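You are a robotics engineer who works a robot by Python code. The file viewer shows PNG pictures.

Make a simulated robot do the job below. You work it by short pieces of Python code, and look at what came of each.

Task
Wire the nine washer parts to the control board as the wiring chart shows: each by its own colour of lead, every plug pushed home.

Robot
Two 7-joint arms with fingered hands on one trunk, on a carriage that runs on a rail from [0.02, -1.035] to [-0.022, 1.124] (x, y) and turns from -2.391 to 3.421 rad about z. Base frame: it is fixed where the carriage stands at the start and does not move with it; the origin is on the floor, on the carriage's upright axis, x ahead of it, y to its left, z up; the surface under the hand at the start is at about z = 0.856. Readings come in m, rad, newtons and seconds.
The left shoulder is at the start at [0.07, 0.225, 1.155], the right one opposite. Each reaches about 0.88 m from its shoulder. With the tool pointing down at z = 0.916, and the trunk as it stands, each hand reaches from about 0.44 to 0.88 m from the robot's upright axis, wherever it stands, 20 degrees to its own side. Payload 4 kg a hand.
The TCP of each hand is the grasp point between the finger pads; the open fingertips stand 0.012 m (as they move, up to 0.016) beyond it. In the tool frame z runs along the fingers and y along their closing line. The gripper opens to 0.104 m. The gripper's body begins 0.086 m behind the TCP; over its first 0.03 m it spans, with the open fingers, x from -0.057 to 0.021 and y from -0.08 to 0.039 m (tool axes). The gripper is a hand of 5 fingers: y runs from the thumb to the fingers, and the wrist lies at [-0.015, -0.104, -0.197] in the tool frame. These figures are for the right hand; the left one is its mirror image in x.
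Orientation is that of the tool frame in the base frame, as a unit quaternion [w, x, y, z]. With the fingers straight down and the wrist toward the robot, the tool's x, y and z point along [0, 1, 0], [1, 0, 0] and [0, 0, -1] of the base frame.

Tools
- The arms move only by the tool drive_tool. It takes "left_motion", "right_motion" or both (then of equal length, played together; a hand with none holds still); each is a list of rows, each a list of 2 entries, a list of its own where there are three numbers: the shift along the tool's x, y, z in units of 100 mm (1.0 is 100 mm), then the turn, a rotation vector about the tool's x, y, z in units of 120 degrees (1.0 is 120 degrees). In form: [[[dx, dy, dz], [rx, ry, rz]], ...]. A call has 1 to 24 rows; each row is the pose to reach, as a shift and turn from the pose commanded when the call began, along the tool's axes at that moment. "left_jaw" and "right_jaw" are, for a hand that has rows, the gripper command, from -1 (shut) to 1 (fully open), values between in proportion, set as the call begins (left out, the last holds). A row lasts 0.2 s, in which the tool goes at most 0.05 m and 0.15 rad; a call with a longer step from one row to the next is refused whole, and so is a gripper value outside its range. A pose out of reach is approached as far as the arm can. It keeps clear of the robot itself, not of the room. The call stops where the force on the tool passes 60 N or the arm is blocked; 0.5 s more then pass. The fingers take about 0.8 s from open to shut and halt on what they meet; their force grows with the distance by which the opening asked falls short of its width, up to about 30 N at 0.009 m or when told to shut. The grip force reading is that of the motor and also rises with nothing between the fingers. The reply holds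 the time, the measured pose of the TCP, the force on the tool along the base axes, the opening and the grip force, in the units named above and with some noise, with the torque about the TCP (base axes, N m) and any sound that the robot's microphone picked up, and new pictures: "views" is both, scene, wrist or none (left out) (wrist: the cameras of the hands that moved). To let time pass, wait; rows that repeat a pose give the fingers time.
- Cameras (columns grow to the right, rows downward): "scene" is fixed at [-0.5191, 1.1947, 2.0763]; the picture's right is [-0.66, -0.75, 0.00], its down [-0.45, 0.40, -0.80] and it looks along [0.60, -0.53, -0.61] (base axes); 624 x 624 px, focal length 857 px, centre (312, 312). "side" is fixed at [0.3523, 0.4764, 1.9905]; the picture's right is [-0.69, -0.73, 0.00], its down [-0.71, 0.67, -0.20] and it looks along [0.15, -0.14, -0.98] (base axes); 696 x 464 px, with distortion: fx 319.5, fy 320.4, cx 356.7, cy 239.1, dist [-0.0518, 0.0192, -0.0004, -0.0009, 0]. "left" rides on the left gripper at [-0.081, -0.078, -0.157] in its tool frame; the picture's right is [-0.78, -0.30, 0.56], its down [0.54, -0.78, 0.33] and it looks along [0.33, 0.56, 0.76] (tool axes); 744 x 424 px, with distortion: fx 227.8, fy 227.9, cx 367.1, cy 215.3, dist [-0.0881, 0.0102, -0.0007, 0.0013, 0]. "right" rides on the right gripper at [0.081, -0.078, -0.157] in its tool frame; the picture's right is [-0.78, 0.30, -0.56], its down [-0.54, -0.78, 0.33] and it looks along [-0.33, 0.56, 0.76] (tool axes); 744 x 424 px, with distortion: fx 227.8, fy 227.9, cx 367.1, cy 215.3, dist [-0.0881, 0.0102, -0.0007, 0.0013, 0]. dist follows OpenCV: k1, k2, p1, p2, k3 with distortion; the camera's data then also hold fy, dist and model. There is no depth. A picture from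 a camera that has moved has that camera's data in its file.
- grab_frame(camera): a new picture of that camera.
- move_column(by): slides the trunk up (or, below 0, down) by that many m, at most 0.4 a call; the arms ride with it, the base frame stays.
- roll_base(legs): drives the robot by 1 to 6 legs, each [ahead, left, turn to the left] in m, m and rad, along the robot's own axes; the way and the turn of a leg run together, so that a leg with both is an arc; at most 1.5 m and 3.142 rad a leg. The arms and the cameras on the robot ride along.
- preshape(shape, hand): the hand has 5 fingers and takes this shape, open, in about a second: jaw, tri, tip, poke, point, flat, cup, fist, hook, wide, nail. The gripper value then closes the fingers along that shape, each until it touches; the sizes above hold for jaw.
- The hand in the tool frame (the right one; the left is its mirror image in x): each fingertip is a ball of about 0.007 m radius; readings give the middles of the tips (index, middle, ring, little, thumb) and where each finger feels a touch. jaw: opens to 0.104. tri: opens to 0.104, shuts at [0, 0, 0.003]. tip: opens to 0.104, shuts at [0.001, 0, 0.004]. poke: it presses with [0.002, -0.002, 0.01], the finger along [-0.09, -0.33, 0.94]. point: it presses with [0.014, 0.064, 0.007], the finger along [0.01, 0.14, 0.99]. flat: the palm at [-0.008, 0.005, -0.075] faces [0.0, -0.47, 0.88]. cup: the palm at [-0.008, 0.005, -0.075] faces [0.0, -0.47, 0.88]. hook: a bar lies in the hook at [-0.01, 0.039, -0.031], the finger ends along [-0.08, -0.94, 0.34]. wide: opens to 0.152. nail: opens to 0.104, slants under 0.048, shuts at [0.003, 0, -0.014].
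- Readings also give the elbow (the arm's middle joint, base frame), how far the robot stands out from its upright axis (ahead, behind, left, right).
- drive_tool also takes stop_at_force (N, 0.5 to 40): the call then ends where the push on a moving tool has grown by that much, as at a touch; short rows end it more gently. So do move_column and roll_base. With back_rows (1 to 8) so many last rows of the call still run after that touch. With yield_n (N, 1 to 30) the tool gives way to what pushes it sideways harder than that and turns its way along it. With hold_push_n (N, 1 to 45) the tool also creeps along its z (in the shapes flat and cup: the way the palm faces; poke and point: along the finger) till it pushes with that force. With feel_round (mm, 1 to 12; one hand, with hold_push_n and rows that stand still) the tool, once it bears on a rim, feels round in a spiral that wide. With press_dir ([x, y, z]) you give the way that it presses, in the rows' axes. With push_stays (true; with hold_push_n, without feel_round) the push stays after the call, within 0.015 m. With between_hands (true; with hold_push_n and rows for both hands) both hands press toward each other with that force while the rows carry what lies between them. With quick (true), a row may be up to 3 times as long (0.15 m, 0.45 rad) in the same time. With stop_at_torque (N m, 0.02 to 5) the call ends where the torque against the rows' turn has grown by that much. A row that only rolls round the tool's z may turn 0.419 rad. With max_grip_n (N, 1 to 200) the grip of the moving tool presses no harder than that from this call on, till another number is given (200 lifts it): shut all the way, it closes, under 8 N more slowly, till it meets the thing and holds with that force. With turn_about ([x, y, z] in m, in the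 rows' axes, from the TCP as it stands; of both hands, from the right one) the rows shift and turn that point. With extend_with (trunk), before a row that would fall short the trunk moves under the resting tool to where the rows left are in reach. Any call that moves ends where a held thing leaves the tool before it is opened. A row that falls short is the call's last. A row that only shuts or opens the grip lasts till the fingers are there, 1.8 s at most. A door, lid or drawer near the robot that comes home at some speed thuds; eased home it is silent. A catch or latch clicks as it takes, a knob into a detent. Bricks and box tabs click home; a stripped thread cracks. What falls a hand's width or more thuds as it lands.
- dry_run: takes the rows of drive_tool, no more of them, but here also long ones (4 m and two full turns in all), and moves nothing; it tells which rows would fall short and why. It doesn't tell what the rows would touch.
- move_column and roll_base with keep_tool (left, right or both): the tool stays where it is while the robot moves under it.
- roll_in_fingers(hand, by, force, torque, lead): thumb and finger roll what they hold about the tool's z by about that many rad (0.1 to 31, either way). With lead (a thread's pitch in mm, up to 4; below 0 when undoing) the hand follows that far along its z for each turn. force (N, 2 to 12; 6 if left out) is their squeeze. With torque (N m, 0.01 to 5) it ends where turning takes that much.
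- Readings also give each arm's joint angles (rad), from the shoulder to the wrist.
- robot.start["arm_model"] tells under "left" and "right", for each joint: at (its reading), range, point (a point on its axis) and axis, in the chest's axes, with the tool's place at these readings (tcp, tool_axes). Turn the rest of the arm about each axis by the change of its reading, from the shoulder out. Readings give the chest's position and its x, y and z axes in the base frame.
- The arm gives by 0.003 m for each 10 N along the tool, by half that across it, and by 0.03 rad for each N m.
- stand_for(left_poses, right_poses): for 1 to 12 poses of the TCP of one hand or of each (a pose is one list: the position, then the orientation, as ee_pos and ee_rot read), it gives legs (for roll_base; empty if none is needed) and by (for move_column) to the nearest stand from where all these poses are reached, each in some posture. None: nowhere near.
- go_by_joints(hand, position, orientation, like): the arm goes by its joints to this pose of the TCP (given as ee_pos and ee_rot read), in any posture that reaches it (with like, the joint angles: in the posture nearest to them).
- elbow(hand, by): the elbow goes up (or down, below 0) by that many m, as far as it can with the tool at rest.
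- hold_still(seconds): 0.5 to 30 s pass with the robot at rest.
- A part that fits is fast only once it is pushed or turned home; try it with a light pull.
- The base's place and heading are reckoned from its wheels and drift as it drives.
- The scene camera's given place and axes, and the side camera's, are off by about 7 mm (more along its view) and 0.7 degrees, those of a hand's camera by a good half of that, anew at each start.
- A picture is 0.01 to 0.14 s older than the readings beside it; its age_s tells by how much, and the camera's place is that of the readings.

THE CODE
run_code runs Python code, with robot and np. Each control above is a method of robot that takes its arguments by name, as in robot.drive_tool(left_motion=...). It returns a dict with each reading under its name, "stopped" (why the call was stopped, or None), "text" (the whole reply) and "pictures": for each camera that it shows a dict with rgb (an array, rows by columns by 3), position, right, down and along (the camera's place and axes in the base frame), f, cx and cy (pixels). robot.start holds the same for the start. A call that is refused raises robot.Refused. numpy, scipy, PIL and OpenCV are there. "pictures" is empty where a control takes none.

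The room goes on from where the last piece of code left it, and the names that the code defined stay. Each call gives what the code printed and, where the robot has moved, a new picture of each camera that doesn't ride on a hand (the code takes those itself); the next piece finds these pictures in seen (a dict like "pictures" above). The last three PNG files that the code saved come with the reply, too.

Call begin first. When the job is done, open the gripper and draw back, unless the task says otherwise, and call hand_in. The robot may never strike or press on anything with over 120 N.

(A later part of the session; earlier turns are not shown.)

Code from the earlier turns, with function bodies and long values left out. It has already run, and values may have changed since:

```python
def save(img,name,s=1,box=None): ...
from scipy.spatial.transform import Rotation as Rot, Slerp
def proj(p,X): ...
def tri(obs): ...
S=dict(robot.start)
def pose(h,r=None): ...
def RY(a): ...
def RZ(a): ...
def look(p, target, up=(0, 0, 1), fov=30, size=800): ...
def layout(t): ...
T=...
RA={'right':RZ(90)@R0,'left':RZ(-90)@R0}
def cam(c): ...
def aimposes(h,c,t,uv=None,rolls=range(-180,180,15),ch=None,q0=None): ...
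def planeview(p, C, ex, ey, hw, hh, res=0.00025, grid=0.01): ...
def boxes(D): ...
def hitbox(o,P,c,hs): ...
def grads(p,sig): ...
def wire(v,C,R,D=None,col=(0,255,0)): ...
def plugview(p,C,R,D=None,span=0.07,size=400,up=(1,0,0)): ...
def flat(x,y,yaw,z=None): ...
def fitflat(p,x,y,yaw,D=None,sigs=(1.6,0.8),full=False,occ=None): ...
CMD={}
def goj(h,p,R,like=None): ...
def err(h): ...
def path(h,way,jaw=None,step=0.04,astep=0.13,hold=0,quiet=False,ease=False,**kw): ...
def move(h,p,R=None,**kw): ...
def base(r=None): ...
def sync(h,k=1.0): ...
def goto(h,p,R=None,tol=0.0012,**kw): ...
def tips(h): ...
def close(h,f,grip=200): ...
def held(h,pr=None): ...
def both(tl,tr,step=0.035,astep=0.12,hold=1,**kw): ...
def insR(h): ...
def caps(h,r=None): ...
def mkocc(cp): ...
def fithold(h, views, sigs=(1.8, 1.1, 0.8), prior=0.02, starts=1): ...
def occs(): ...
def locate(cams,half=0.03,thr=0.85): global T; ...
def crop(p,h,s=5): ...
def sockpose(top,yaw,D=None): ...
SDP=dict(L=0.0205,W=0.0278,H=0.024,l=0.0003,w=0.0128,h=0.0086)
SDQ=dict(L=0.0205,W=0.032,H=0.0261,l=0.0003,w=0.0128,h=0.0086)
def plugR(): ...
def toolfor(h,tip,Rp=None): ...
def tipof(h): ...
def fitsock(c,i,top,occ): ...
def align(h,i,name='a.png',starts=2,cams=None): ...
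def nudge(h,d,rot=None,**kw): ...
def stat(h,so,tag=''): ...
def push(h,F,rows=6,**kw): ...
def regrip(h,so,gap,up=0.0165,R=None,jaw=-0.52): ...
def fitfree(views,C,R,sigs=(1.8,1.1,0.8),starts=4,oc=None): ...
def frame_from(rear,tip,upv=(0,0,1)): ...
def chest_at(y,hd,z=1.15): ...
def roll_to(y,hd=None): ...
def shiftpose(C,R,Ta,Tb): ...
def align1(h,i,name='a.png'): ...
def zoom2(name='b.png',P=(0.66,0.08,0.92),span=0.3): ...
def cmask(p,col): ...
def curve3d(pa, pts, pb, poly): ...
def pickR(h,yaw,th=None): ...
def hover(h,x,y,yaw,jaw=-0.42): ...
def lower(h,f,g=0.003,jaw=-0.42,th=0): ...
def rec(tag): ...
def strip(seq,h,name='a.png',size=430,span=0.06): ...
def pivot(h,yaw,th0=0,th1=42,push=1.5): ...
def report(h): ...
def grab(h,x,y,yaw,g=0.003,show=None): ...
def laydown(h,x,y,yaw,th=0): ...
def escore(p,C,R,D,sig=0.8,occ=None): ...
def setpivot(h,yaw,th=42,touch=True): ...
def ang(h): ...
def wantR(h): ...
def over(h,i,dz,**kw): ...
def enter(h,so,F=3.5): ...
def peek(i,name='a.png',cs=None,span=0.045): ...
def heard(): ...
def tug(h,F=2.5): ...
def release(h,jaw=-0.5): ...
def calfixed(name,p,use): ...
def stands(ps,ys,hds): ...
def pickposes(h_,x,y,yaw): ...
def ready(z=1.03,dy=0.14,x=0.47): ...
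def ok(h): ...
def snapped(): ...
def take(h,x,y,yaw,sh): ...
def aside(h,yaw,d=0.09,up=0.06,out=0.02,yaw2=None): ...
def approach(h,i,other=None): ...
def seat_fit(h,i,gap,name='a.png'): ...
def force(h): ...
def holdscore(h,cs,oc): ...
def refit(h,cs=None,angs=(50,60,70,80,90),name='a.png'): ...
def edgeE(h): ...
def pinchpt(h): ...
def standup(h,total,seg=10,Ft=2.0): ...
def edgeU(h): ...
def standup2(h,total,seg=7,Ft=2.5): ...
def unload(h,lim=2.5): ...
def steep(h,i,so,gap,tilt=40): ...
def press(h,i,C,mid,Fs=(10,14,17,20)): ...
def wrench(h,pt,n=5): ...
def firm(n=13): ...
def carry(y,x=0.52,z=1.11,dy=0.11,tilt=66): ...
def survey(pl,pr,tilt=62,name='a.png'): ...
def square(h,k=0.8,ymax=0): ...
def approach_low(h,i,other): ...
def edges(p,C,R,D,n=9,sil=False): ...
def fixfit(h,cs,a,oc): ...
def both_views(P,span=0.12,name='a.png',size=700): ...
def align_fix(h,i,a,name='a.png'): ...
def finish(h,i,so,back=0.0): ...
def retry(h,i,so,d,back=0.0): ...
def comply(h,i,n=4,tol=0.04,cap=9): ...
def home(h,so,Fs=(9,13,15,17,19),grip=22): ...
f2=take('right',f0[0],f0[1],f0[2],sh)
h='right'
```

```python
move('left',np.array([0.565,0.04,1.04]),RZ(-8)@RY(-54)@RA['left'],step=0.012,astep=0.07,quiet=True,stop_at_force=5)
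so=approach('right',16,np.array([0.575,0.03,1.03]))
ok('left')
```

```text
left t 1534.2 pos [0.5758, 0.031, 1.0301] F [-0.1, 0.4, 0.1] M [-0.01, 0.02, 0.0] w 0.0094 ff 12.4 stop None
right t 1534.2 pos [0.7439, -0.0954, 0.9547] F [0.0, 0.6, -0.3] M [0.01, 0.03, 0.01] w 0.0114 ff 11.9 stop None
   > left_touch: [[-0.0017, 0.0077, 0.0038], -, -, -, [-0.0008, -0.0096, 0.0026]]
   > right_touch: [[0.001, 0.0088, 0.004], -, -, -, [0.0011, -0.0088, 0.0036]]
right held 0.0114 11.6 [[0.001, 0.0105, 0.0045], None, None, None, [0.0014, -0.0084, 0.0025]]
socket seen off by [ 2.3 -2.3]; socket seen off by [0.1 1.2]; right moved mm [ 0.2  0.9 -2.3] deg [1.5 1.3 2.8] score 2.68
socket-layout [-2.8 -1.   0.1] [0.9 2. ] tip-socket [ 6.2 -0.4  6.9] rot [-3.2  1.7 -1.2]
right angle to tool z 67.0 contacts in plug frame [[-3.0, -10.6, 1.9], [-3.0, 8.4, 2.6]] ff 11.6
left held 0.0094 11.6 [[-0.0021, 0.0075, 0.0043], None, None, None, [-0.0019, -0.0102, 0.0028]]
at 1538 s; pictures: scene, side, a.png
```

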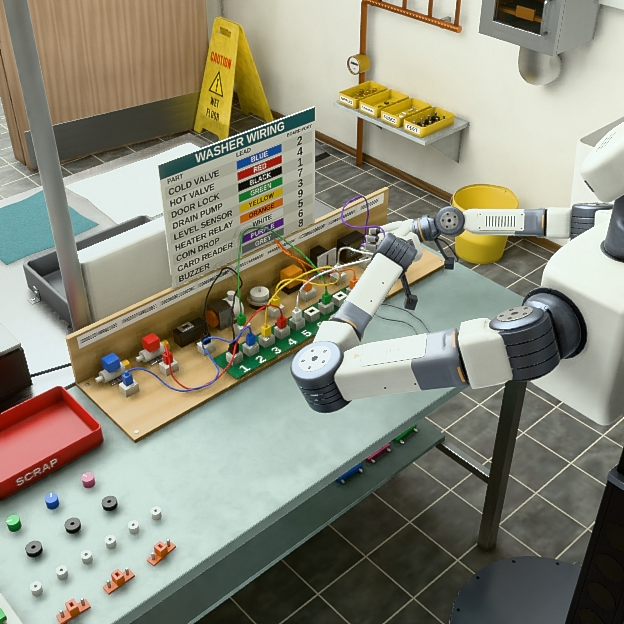

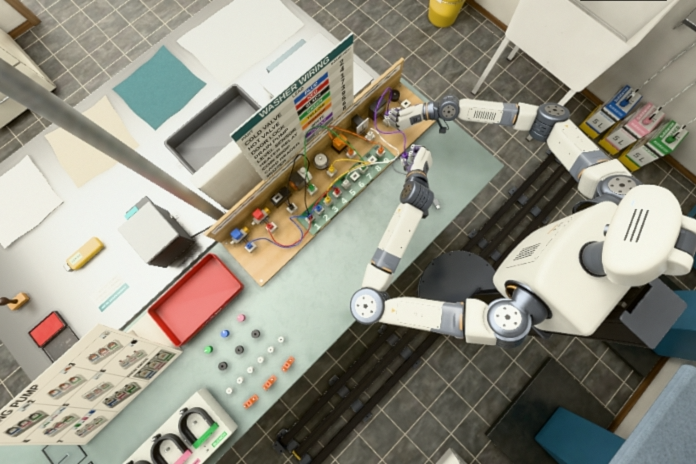

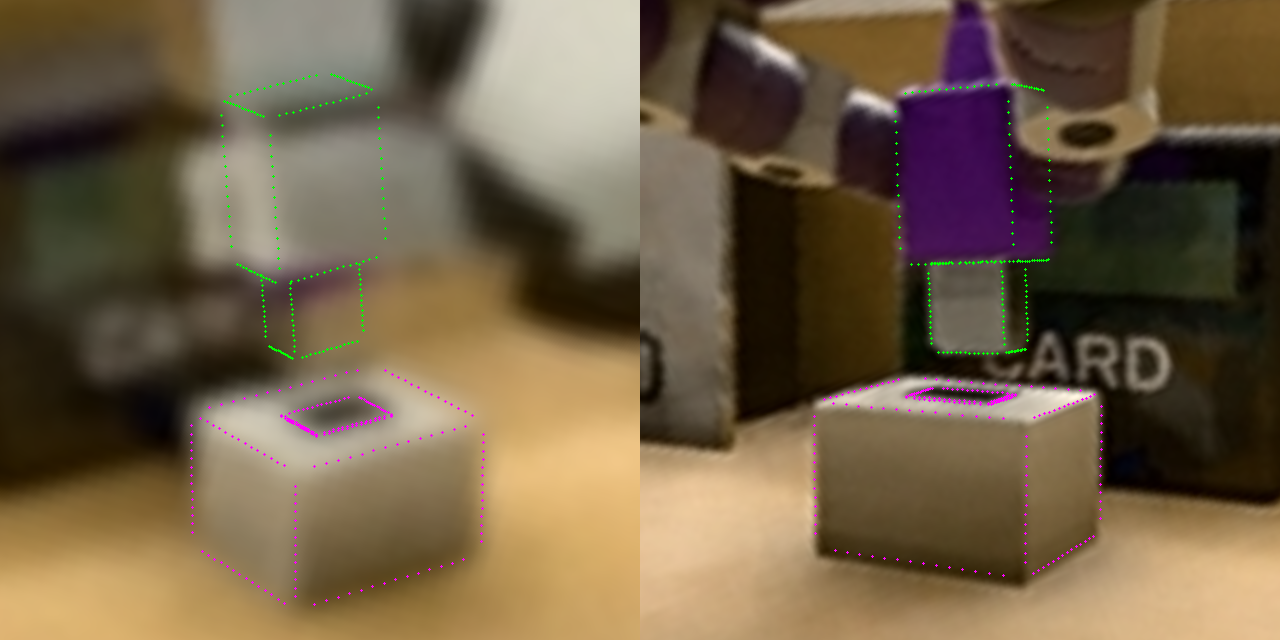

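```python
def align2(h,i,name='a.png',starts=3,prior=None):
    cs=[cam('left'),cam('right')]; oc=occs(); top=layout(T)[i]; D=SDP if i<9 else SDQ; ts=[]
    for c in cs:
        t,v=fitsock(c,i,top,oc); print('socket seen off by',v.round(1),end='; '); ts.append(t)
    k=int(h=='right'); own,oth=cs[k],cs[1-k]
    so,e=tri([(c,proj(c,t)[0]) for c,t in zip(cs,ts)])
    u=ts[k]-own['position']; u/=np.linalg.norm(u); so=own['position']+u*((so-own['position'])@u)
    a=ts[1-k]-oth['position']; b=so-oth['position']; a/=np.linalg.norm(a); b/=np.linalg.norm(b)
    Q=Rot.from_rotvec(np.cross(a,b)).as_matrix(); o2=dict(oth)
    for key in('right','down','along'): o2[key]=Q@np.array(oth[key])
    cs[1-k]=o2
    fithold(h,[(c,pose(h),oc) for c in cs],starts=starts)
    C,R=held(h)
    print('socket-layout',((so-top)*1000).round(1),np.round(e,1),'tip-socket',((tipof(h)-so)*1000).round(1),'rot',np.degrees(Rot.from_matrix(R@plugR().T).as_rotvec()).round(1)); report(h)
    ims=[];raw=[]
    for c in cs:
        v=look(c,top+[0,0,0.012],(0,0,1),np.degrees(2*np.arctan(0.035/np.linalg.norm(top-c['position']))),520); raw.append(v['rgb'].copy())
        v['rgb']=wire(v,C,R); ims.append(wire(v,*sockpose(so,T[3],D),D,(255,0,255)))
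    save(np.vstack([np.hstack(ims),np.hstack(raw)]),name); return so
nudge('right',[-0.003,0,0],rot=[2,0,0],hold=2)
so=align2('right',16)
```

```text
socket seen off by [ 2.2 -2.1]; socket seen off by [-1.2  1. ]; right moved mm [-1.3 -0.1  0.9] deg [ 1.3 -0.1  0.6] score 2.79
socket-layout [-3.5 -0.5  1.5] [0.7 1.5] tip-socket [ 2.2 -0.6  5.1] rot [-1.5  2.1 -2.3]
right angle to tool z 67.2 contacts in plug frame [[-2.9, -10.0, 1.7], [-1.7, 8.1, 0.6]] ff 12.3
at 1539 s; pictures: scene, side, a.png
```

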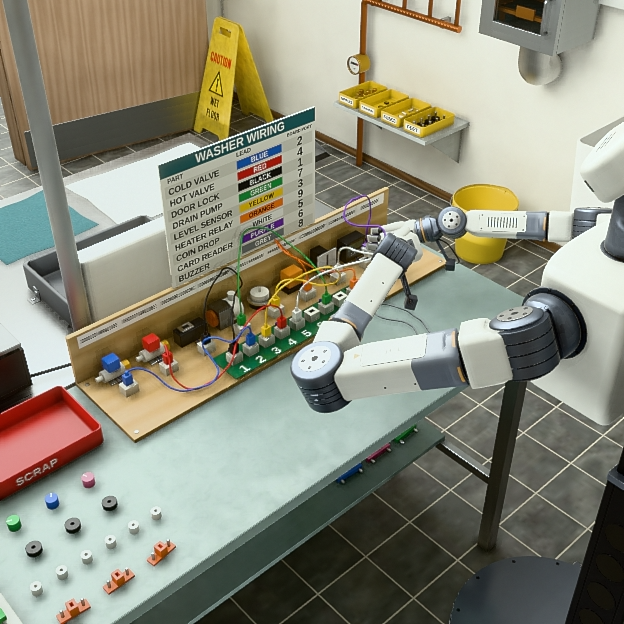

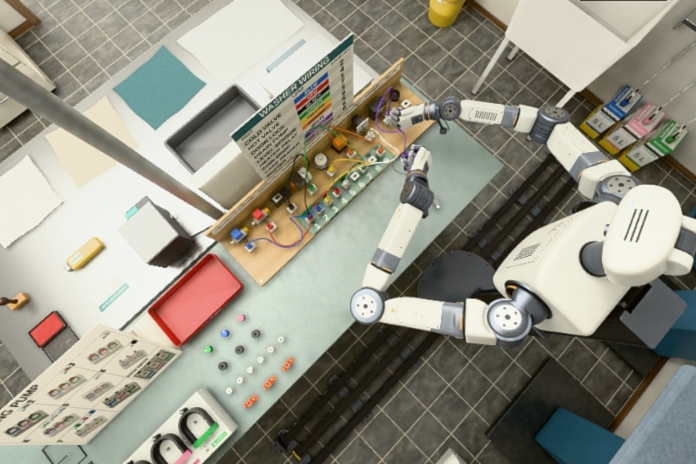

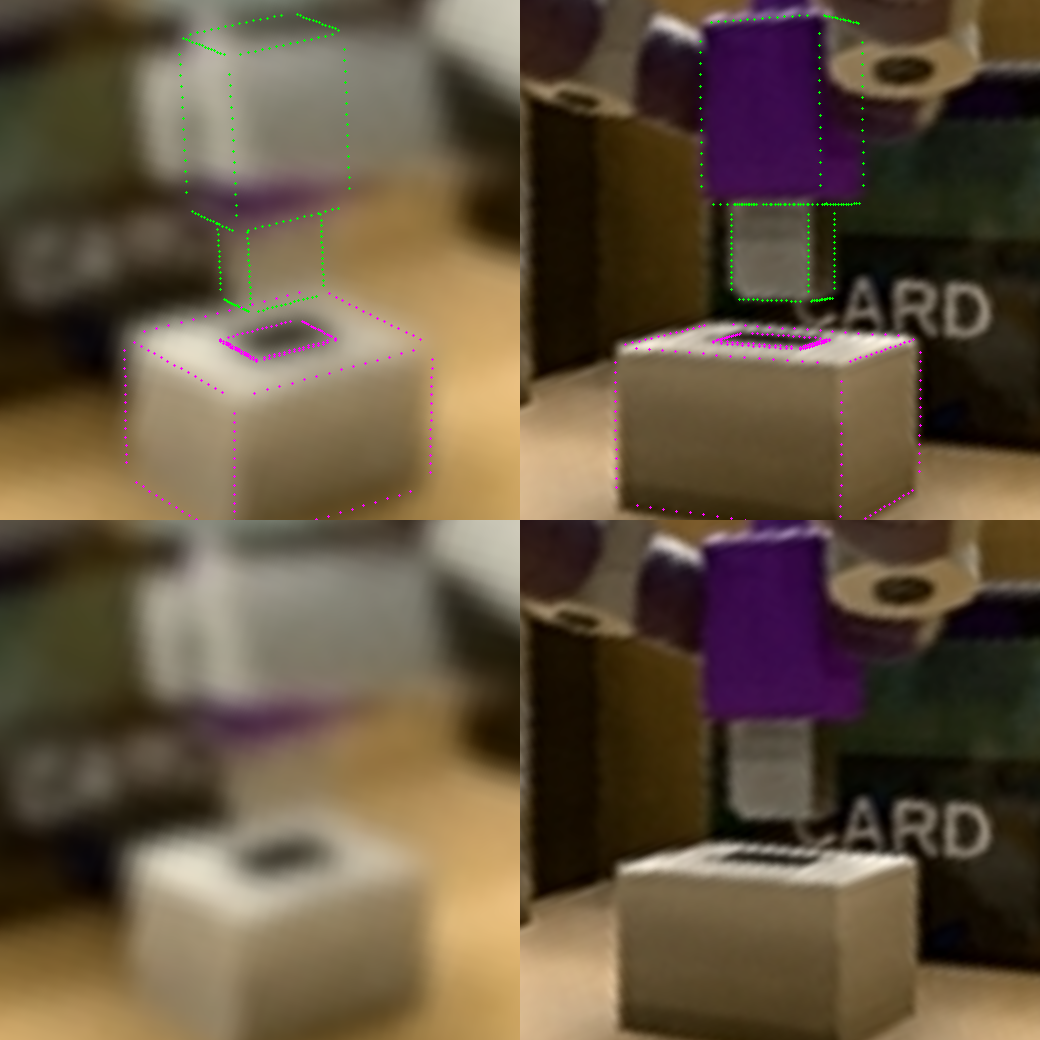

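```python
r=finish('right',16,so+[0.0005,0,0]); ok('left')
```

```text
above tip-socket [ 0.5 -0.5  2.7] F [0.3, 0.2, -0.2] w 0.0114 ff 12.6 [[0.0004, 0.0103, 0.004], None, None, None, [0.0015, -0.007, 0.0038]] [] 
in tip-socket [ 0.  -0.8 -4.4] F [0.3, 1.2, 1.0] w 0.0115 ff 12.0 [[0.0012, 0.0095, 0.0036], None, None, None, [0.0002, -0.0079, 0.0025]] [] stopped in row 10 (right hand): the force on the tool changed by as much as was asked; the
in by 4.4
7 tip-socket [-1.1 -0.8 -7.9] F [-0.04, 0.91, 4.03] w 0.0115 ff 12.1 [[0.0002, 0.0096, 0.0039], None, None, None, [0.0005, -0.0078, 0.0025]] [] 
9 tip-socket [ 0.4 -1.3 -9.7] F [-0.57, 0.5, 6.9] w 0.01 ff 21.7 [[0.0007, 0.0102, 0.0043], None, None, None, [-0.0001, -0.0086, 0.0035]] [] 
13 tip-socket [ -0.4   0.5 -11.6] F [-0.48, 0.09, 10.41] w 0.01 ff 22.1 [[0.0004, 0.0093, 0.0042], None, None, None, [-0.0007, -0.0072, 0.003]] [] 
  F [-0.7  0.  12.4] M [ 0.006  0.003 -0.01 ] twist 0.01 so far 0.0 [[-0.0003, 0.0097, 0.0037], None, None, None, [-0.0017, -0.0078, 0.0027]]
15 tip-socket [  0.6  -0.8 -14.5] F [-0.53, -0.53, 11.78] w 0.0105 ff 22.0 [[0.0008, 0.0095, 0.0042], None, None, None, [0.0005, -0.0086, 0.0024]] ['heard: snap'] 
seat tip-socket [  0.7  -0.8 -14.6] F [-0.75, -1.08, 13.13] w 0.0105 ff 22.5 [[0.0015, 0.0096, 0.0041], None, None, None, [0.0004, -0.0078, 0.0024]] [] 
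home True
tug: force -3.95 rose mm 0.5 [] steps 5
holds True
left held 0.0094 11.5 [[-0.0024, 0.0077, 0.0049], None, None, None, [-0.0018, -0.0101, 0.0033]]
at 1554 s; pictures: scene, side, a.png
```

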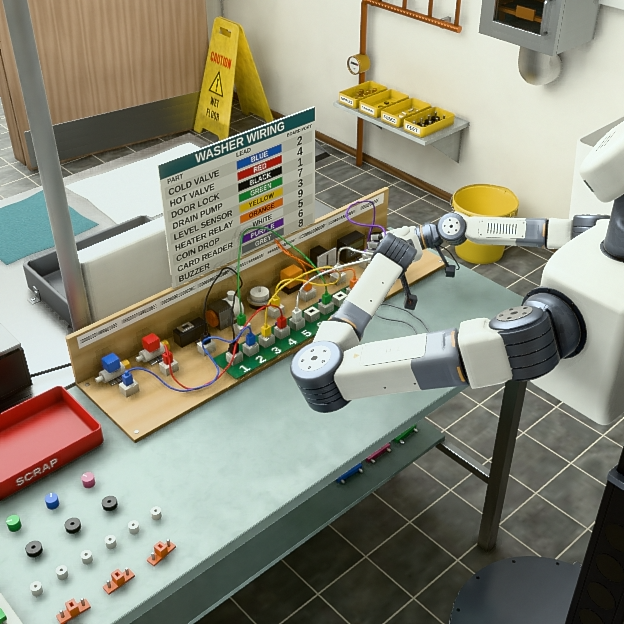

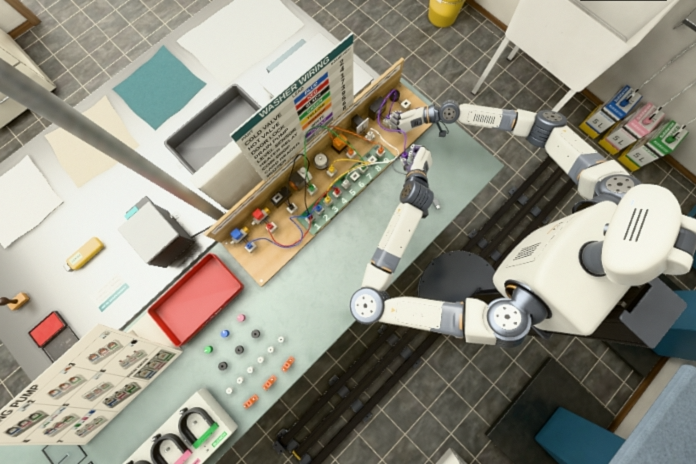

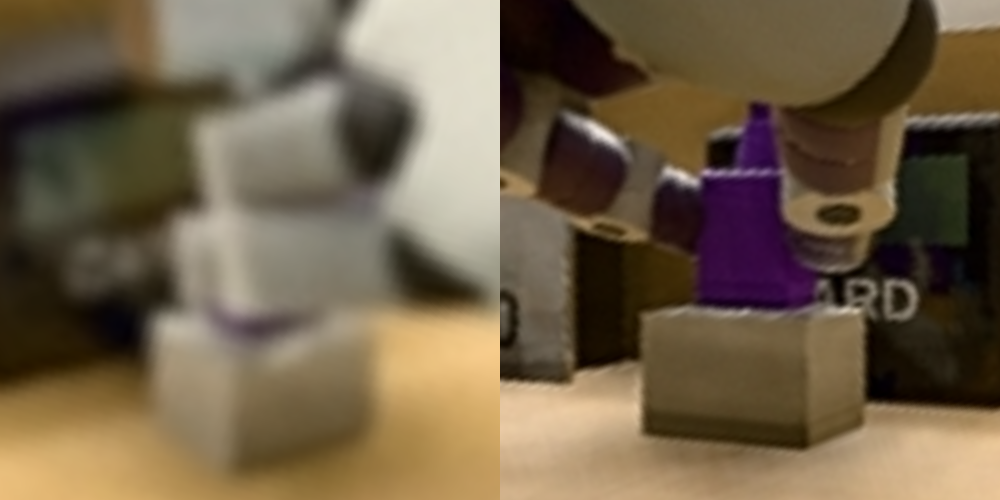

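```python
release('right')
move('right',np.array([0.56,-0.11,0.98]),insR('right'),step=0.015,astep=0.07,quiet=True,stop_at_force=6); print(S['stopped'])
peek(16,'b.png')
both((np.array([0.585,0.135,1.01]),RY(-58)@RA['left']),(np.array([0.55,-0.01,0.98]),insR('right')),step=0.012,astep=0.07,stop_at_force=5)
ok('left'); refit('left',angs=(56,66,78))
zoom2('c.png',P=(0.66,0.03,0.98),span=0.42)
```

```text
None
left t 1568.6 pos [0.5875, 0.1337, 1.0119] F [-0.8, -1.2, 0.0] M [0.04, 0.03, 0.01] w 0.0094 ff 11.8 stop None
right t 1568.6 pos [0.5472, -0.0098, 0.9808] F [0.4, 0.0, -1.2] M [-0.02, 0.01, 0.02] w 0.0245 ff 0.1 stop None
   > left_touch: [[-0.0009, 0.0087, 0.0035], -, -, -, [0.0002, -0.01, 0.0032]]
left held 0.0094 11.8 [[-0.0009, 0.0087, 0.0035], None, None, None, [0.0002, -0.01, 0.0032]]
left moved mm [ 1.7 -1.5  0.9] deg [ 3.2 -9.  -2.2] score 3.19
left moved mm [ 1.3 -1.4  0.1] deg [ 2.3  0.9 -2.4] score 3.23
left moved mm [ 1.4 -1.6 -2.4] deg [ 2.5  7.1 -1.7] score 2.72
left angle to tool z 65.0 contacts in plug frame [[-5.2, 10.6, 1.0], [-5.6, -8.1, 1.5]] ff 11.8
at 1569 s; pictures: scene, side, b.png, a.png, c.png
```

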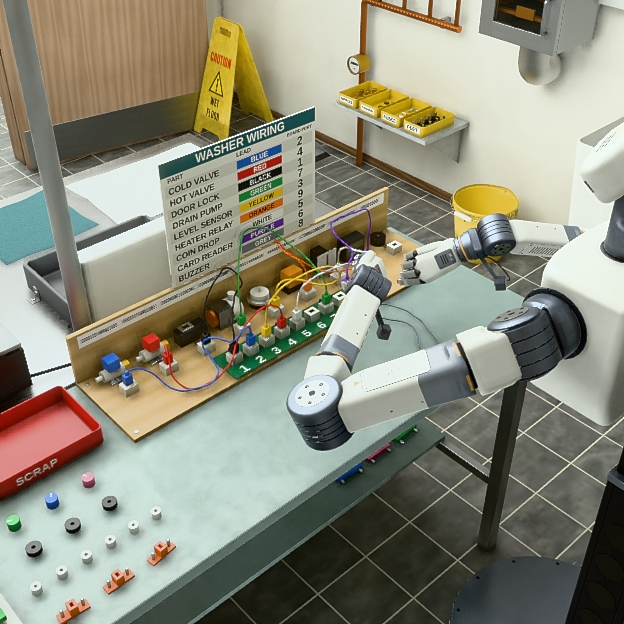

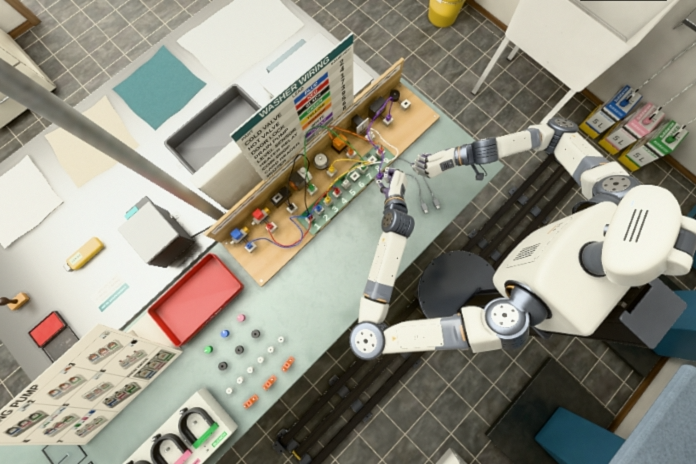

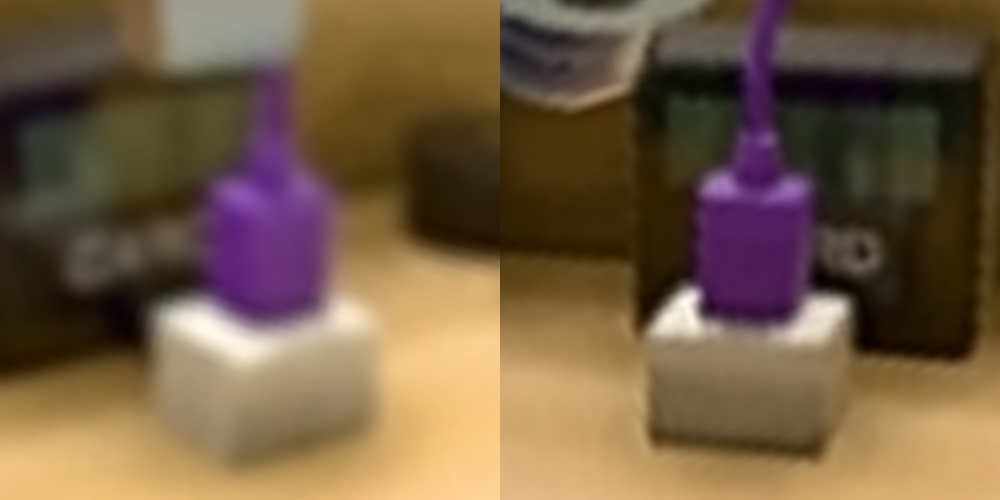

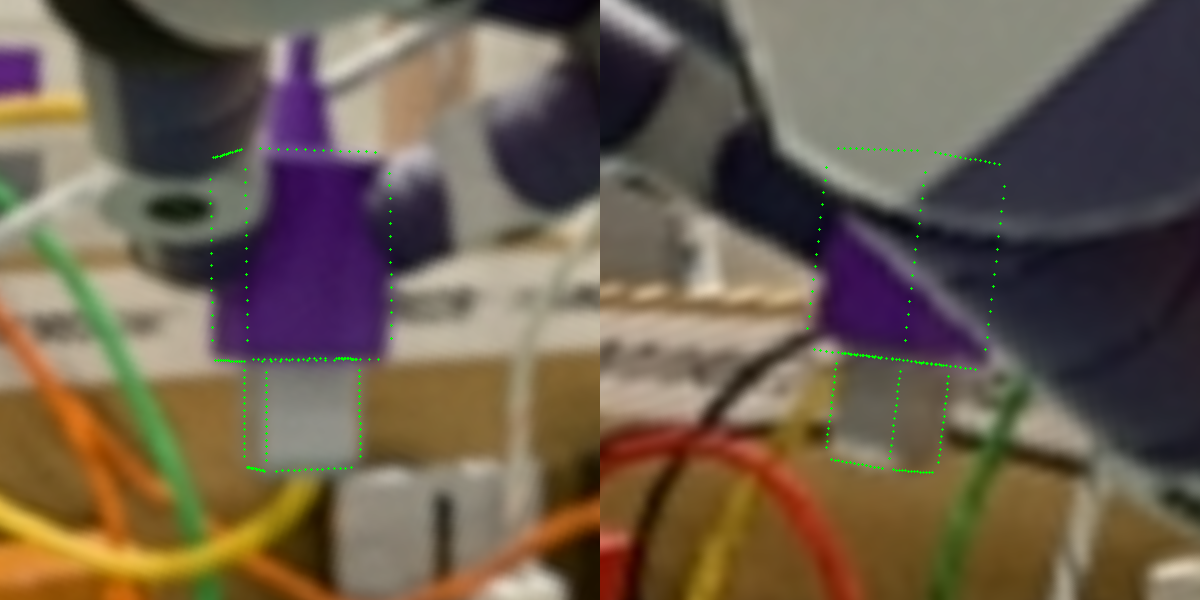

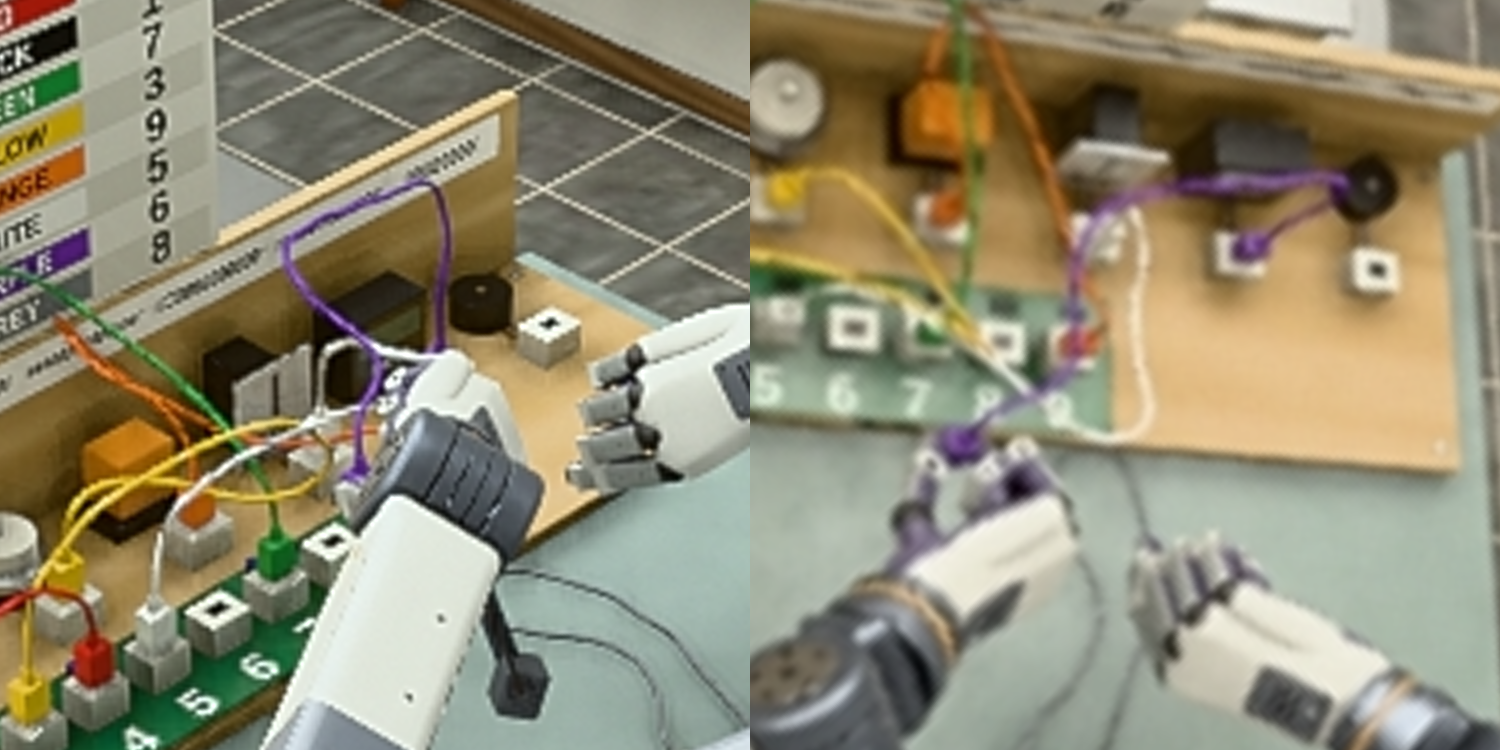

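```python
so=approach_low('left',5,np.array([0.58,0.005,0.985]))
zoom2('c.png',P=(0.68,0.05,0.96),span=0.42)
```

```text
left t 1570.8 pos [0.5726, 0.1566, 0.9957] F [0.7, 0.1, 0.1] M [0.01, 0.03, -0.01] w 0.0094 ff 12.3 stop None
right t 1570.8 pos [0.5585, 0.006, 1.004] F [-0.1, -0.2, 0.9] M [0.01, 0.02, 0.03] w 0.0245 ff 0.1 stop None
   > left_touch: [[-0.0012, 0.0085, 0.0038], -, -, -, [-0.0011, -0.0095, 0.0033]]
left t 1573.1 pos [0.5887, 0.1556, 0.9499] F [0.2, 0.4, 0.4] M [0.01, 0.02, 0.01] w 0.0094 ff 12.0 stop None
right t 1573.1 pos [0.5789, 0.0047, 0.9834] F [0.1, -0.7, -0.5] M [0.02, 0.02, 0.01] w 0.0245 ff 0.0 stop None
   > left_touch: [[-0.0013, 0.0079, 0.0039], -, -, -, [-0.0012, -0.0102, 0.0032]]
left held 0.0094 12.0 [[-0.0011, 0.0078, 0.0047], None, None, None, [-0.0012, -0.01, 0.0027]]
socket seen off by [0.6 2. ]; socket seen off by [0.4 0.5]; left moved mm [-0.5  0.4  0.3] deg [ 0.5 -0.7 -0.9] score 3.16
socket-layout [-0.4 -0.8  1.5] [0.7 0.4] tip-socket [0.3 1.6 5.4] rot [ 1.   0.7 -0.3]
left angle to tool z 65.7 contacts in plug frame [[-4.1, 9.2, -0.3], [-3.8, -8.5, 2.4]] ff 12.0
at 1579 s; pictures: scene, side, a.png, c.png
```

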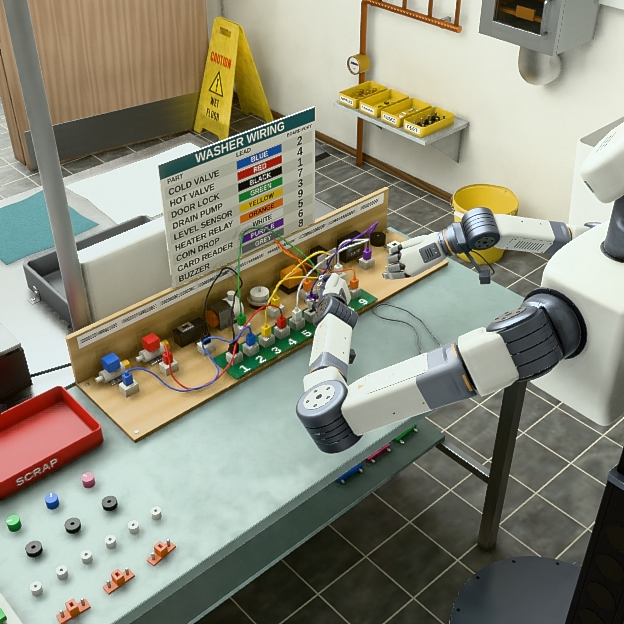

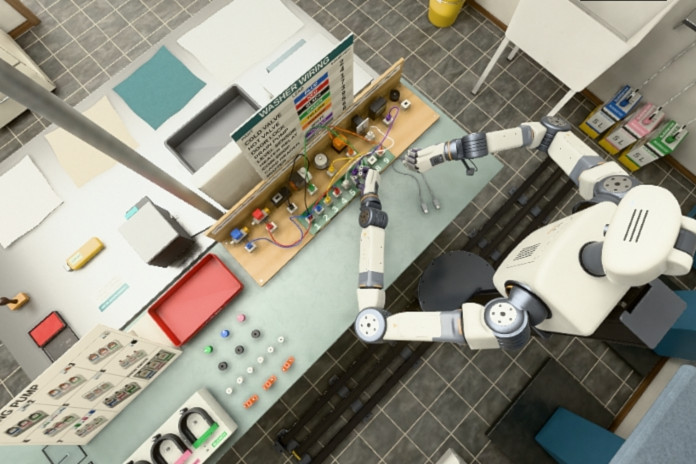

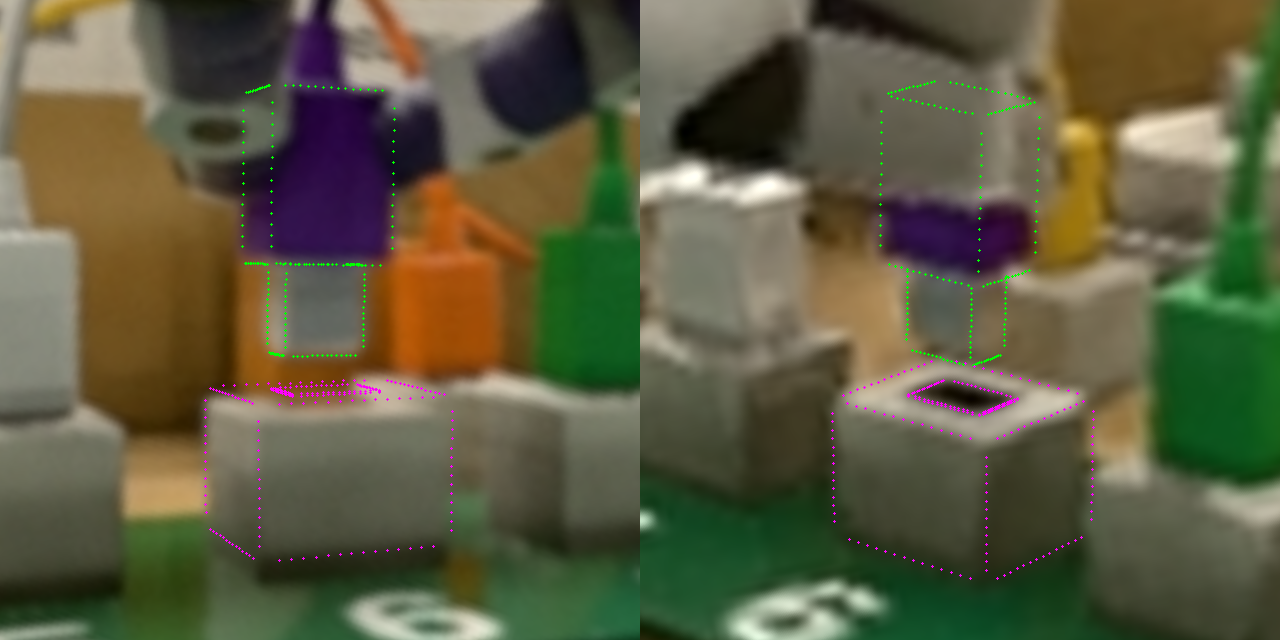

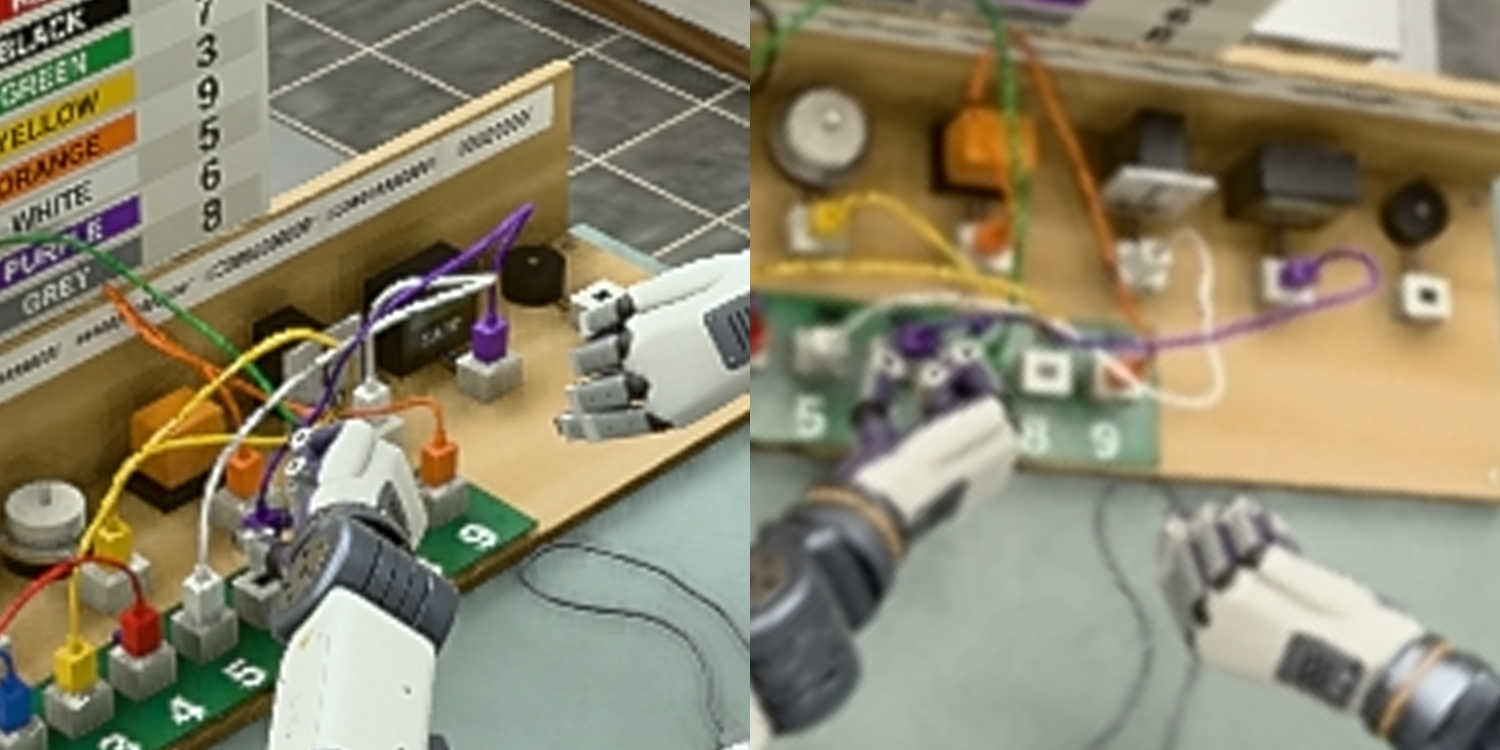

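```python
so[2]=layout(T)[5][2]+0.0003; so[1]+=0.0002
r=finish('left',5,so)
```

```text
above tip-socket [-1.   0.6  3.9] F [-0.2, -0.2, -0.1] w 0.0094 ff 11.9 [[-0.0022, 0.0083, 0.0039], None, None, None, [-0.001, -0.0102, 0.003]] [] 
in tip-socket [-0.5  0.2 -3. ] F [1.2, -1.3, 0.7] w 0.0094 ff 12.5 [[-0.0026, 0.0068, 0.0032], None, None, None, [-0.0011, -0.0099, 0.0016]] [] stopped in row 8 (left hand): the force on the tool changed by as much as was asked; the c
in by 3.0
7 tip-socket [ 0.6 -1.8 -6.8] F [0.09, -1.16, 4.07] w 0.0094 ff 11.8 [[-0.0015, 0.0067, 0.0037], None, None, None, [-0.0009, -0.0112, 0.0022]] [] 
9 tip-socket [ 0.2 -0.9 -9.3] F [-0.04, 0.01, 6.64] w 0.0072 ff 22.0 [[-0.0012, 0.0066, 0.0025], None, None, None, [0.0008, -0.0109, 0.0017]] [] 
13 tip-socket [-1.2 -1.9 -9.4] F [-0.77, -0.25, 9.95] w 0.0072 ff 21.3 [[-0.0012, 0.0071, 0.0024], None, None, None, [0.0005, -0.0109, 0.0015]] [] 
  F [-1.   0.1 11. ] M [-0.025 -0.019 -0.015] twist -0.018 so far 0.0 [[-0.001, 0.0067, 0.0042], None, None, None, [0.0009, -0.0112, 0.0019]]
15 tip-socket [ -1.   -1.3 -10.8] F [-0.65, 0.64, 13.61] w 0.0058 ff 21.8 [[-0.001, 0.0074, 0.0039], None, None, None, [0.0009, -0.0112, 0.0022]] [] 
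  F [-0.7  0.7 13.6] M [-0.047 -0.008 -0.062] twist -0.017 so far 0.0 [[-0.001, 0.0073, 0.0043], None, None, None, [-0.0007, -0.0112, 0.0025]]
  F [-0.6 -0.5 13.6] M [-0.008  0.003 -0.064] twist 0.019 so far -0.6 [[-0.001, 0.0073, 0.004], None, None, None, [0.0003, -0.0117, 0.0017]]
17 tip-socket [  0.4  -0.  -15.3] F [0.26, 1.86, 13.45] w 0.0061 ff 22.2 [[-0.0013, 0.0063, 0.0043], None, None, None, [-0.0008, -0.0108, 0.0018]] ['heard: snap'] 
seat tip-socket [  0.3   0.  -15.1] F [0.0, 2.37, 14.24] w 0.0057 ff 22.0 [[-0.0012, 0.0069, 0.0041], None, None, None, [-0.0008, -0.0112, 0.0022]] [] 
home True
tug: force -4.87 rose mm 0.3 [] steps 5
holds True
at 1597 s; pictures: scene, side, a.png
```

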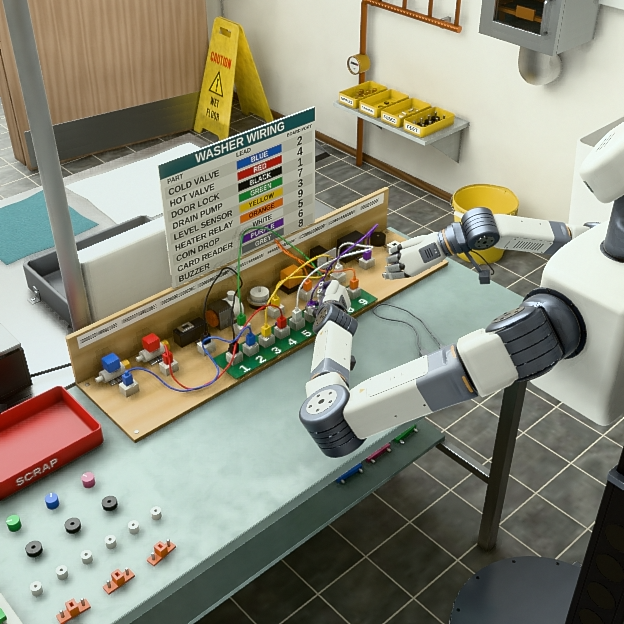

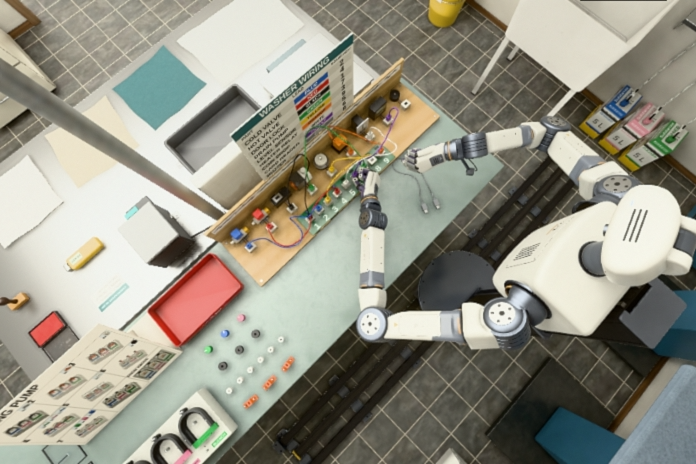

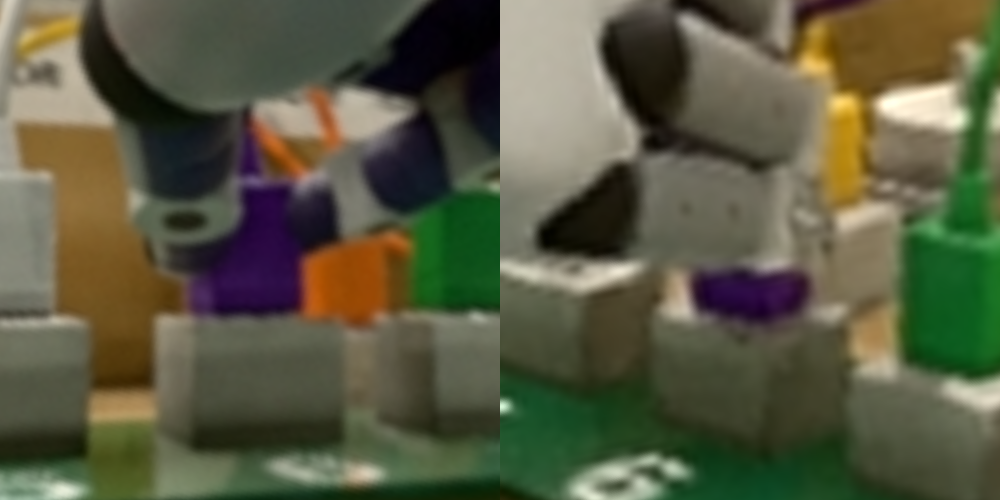

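```python
h='left'
move(h,CMD[h][0],jaw=-0.52,hold=2,quiet=True,max_grip_n=6); sync(h)
move(h,CMD[h][0]+[-0.03,0,0.012],step=0.008,quiet=True,stop_at_force=5); print(S['stopped'],force(h))
move(h,CMD[h][0]+[-0.08,0.0,0.03],step=0.015,quiet=True,stop_at_force=5); print(S['stopped'],force(h))
peek(5,'a.png',span=0.07)
both((np.array([0.47,0.16,1.06]),RY(-45)@RA['left']),(np.array([0.47,-0.10,1.06]),RY(-45)@RA['right']),step=0.02,astep=0.09,stop_at_force=6)
ready(z=1.05,x=0.45)
GL=(0.430,0.049,-27); GR=(0.409,0.004,-24)
print(stands(pickposes('left',*GL)+pickposes('right',*GR),np.arange(0.02,0.34,0.04),(-38,-32,-25,-18,-10)))
zoom2('c.png',P=(0.66,0.0,0.94),span=0.45)
```

```text
None [ 0.3  0.  -0.1]
None [-0.1  0.6 -0.1]
left t 1612.8 pos [0.4694, 0.1612, 1.0625] F [0.2, -0.2, -0.2] M [-0.01, -0.02, 0.02] w 0.0269 ff 0.1 stop None
right t 1612.8 pos [0.4684, -0.0987, 1.0626] F [-0.3, -0.2, -0.4] M [0.0, -0.02, 0.01] w 0.0245 ff 0.1 stop None
left t 1614.9 pos [0.447, 0.1622, 1.0502] F [0.9, 0.9, 1.2] M [0.0, 0.01, 0.02] w 0.03 ff 0.1 stop None
right t 1614.9 pos [0.4486, -0.1178, 1.049] F [-0.1, -0.6, -0.1] M [0.01, -0.01, 0.01] w 0.0276 ff 0.0 stop None
[(0.43, 0.18, -32), (0.42, 0.18, -25), (0.42, 0.14, -25), (0.42, 0.1, -25), (0.41, 0.22, -25)]
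at 1615 s; pictures: scene, side, a.png, c.png
```

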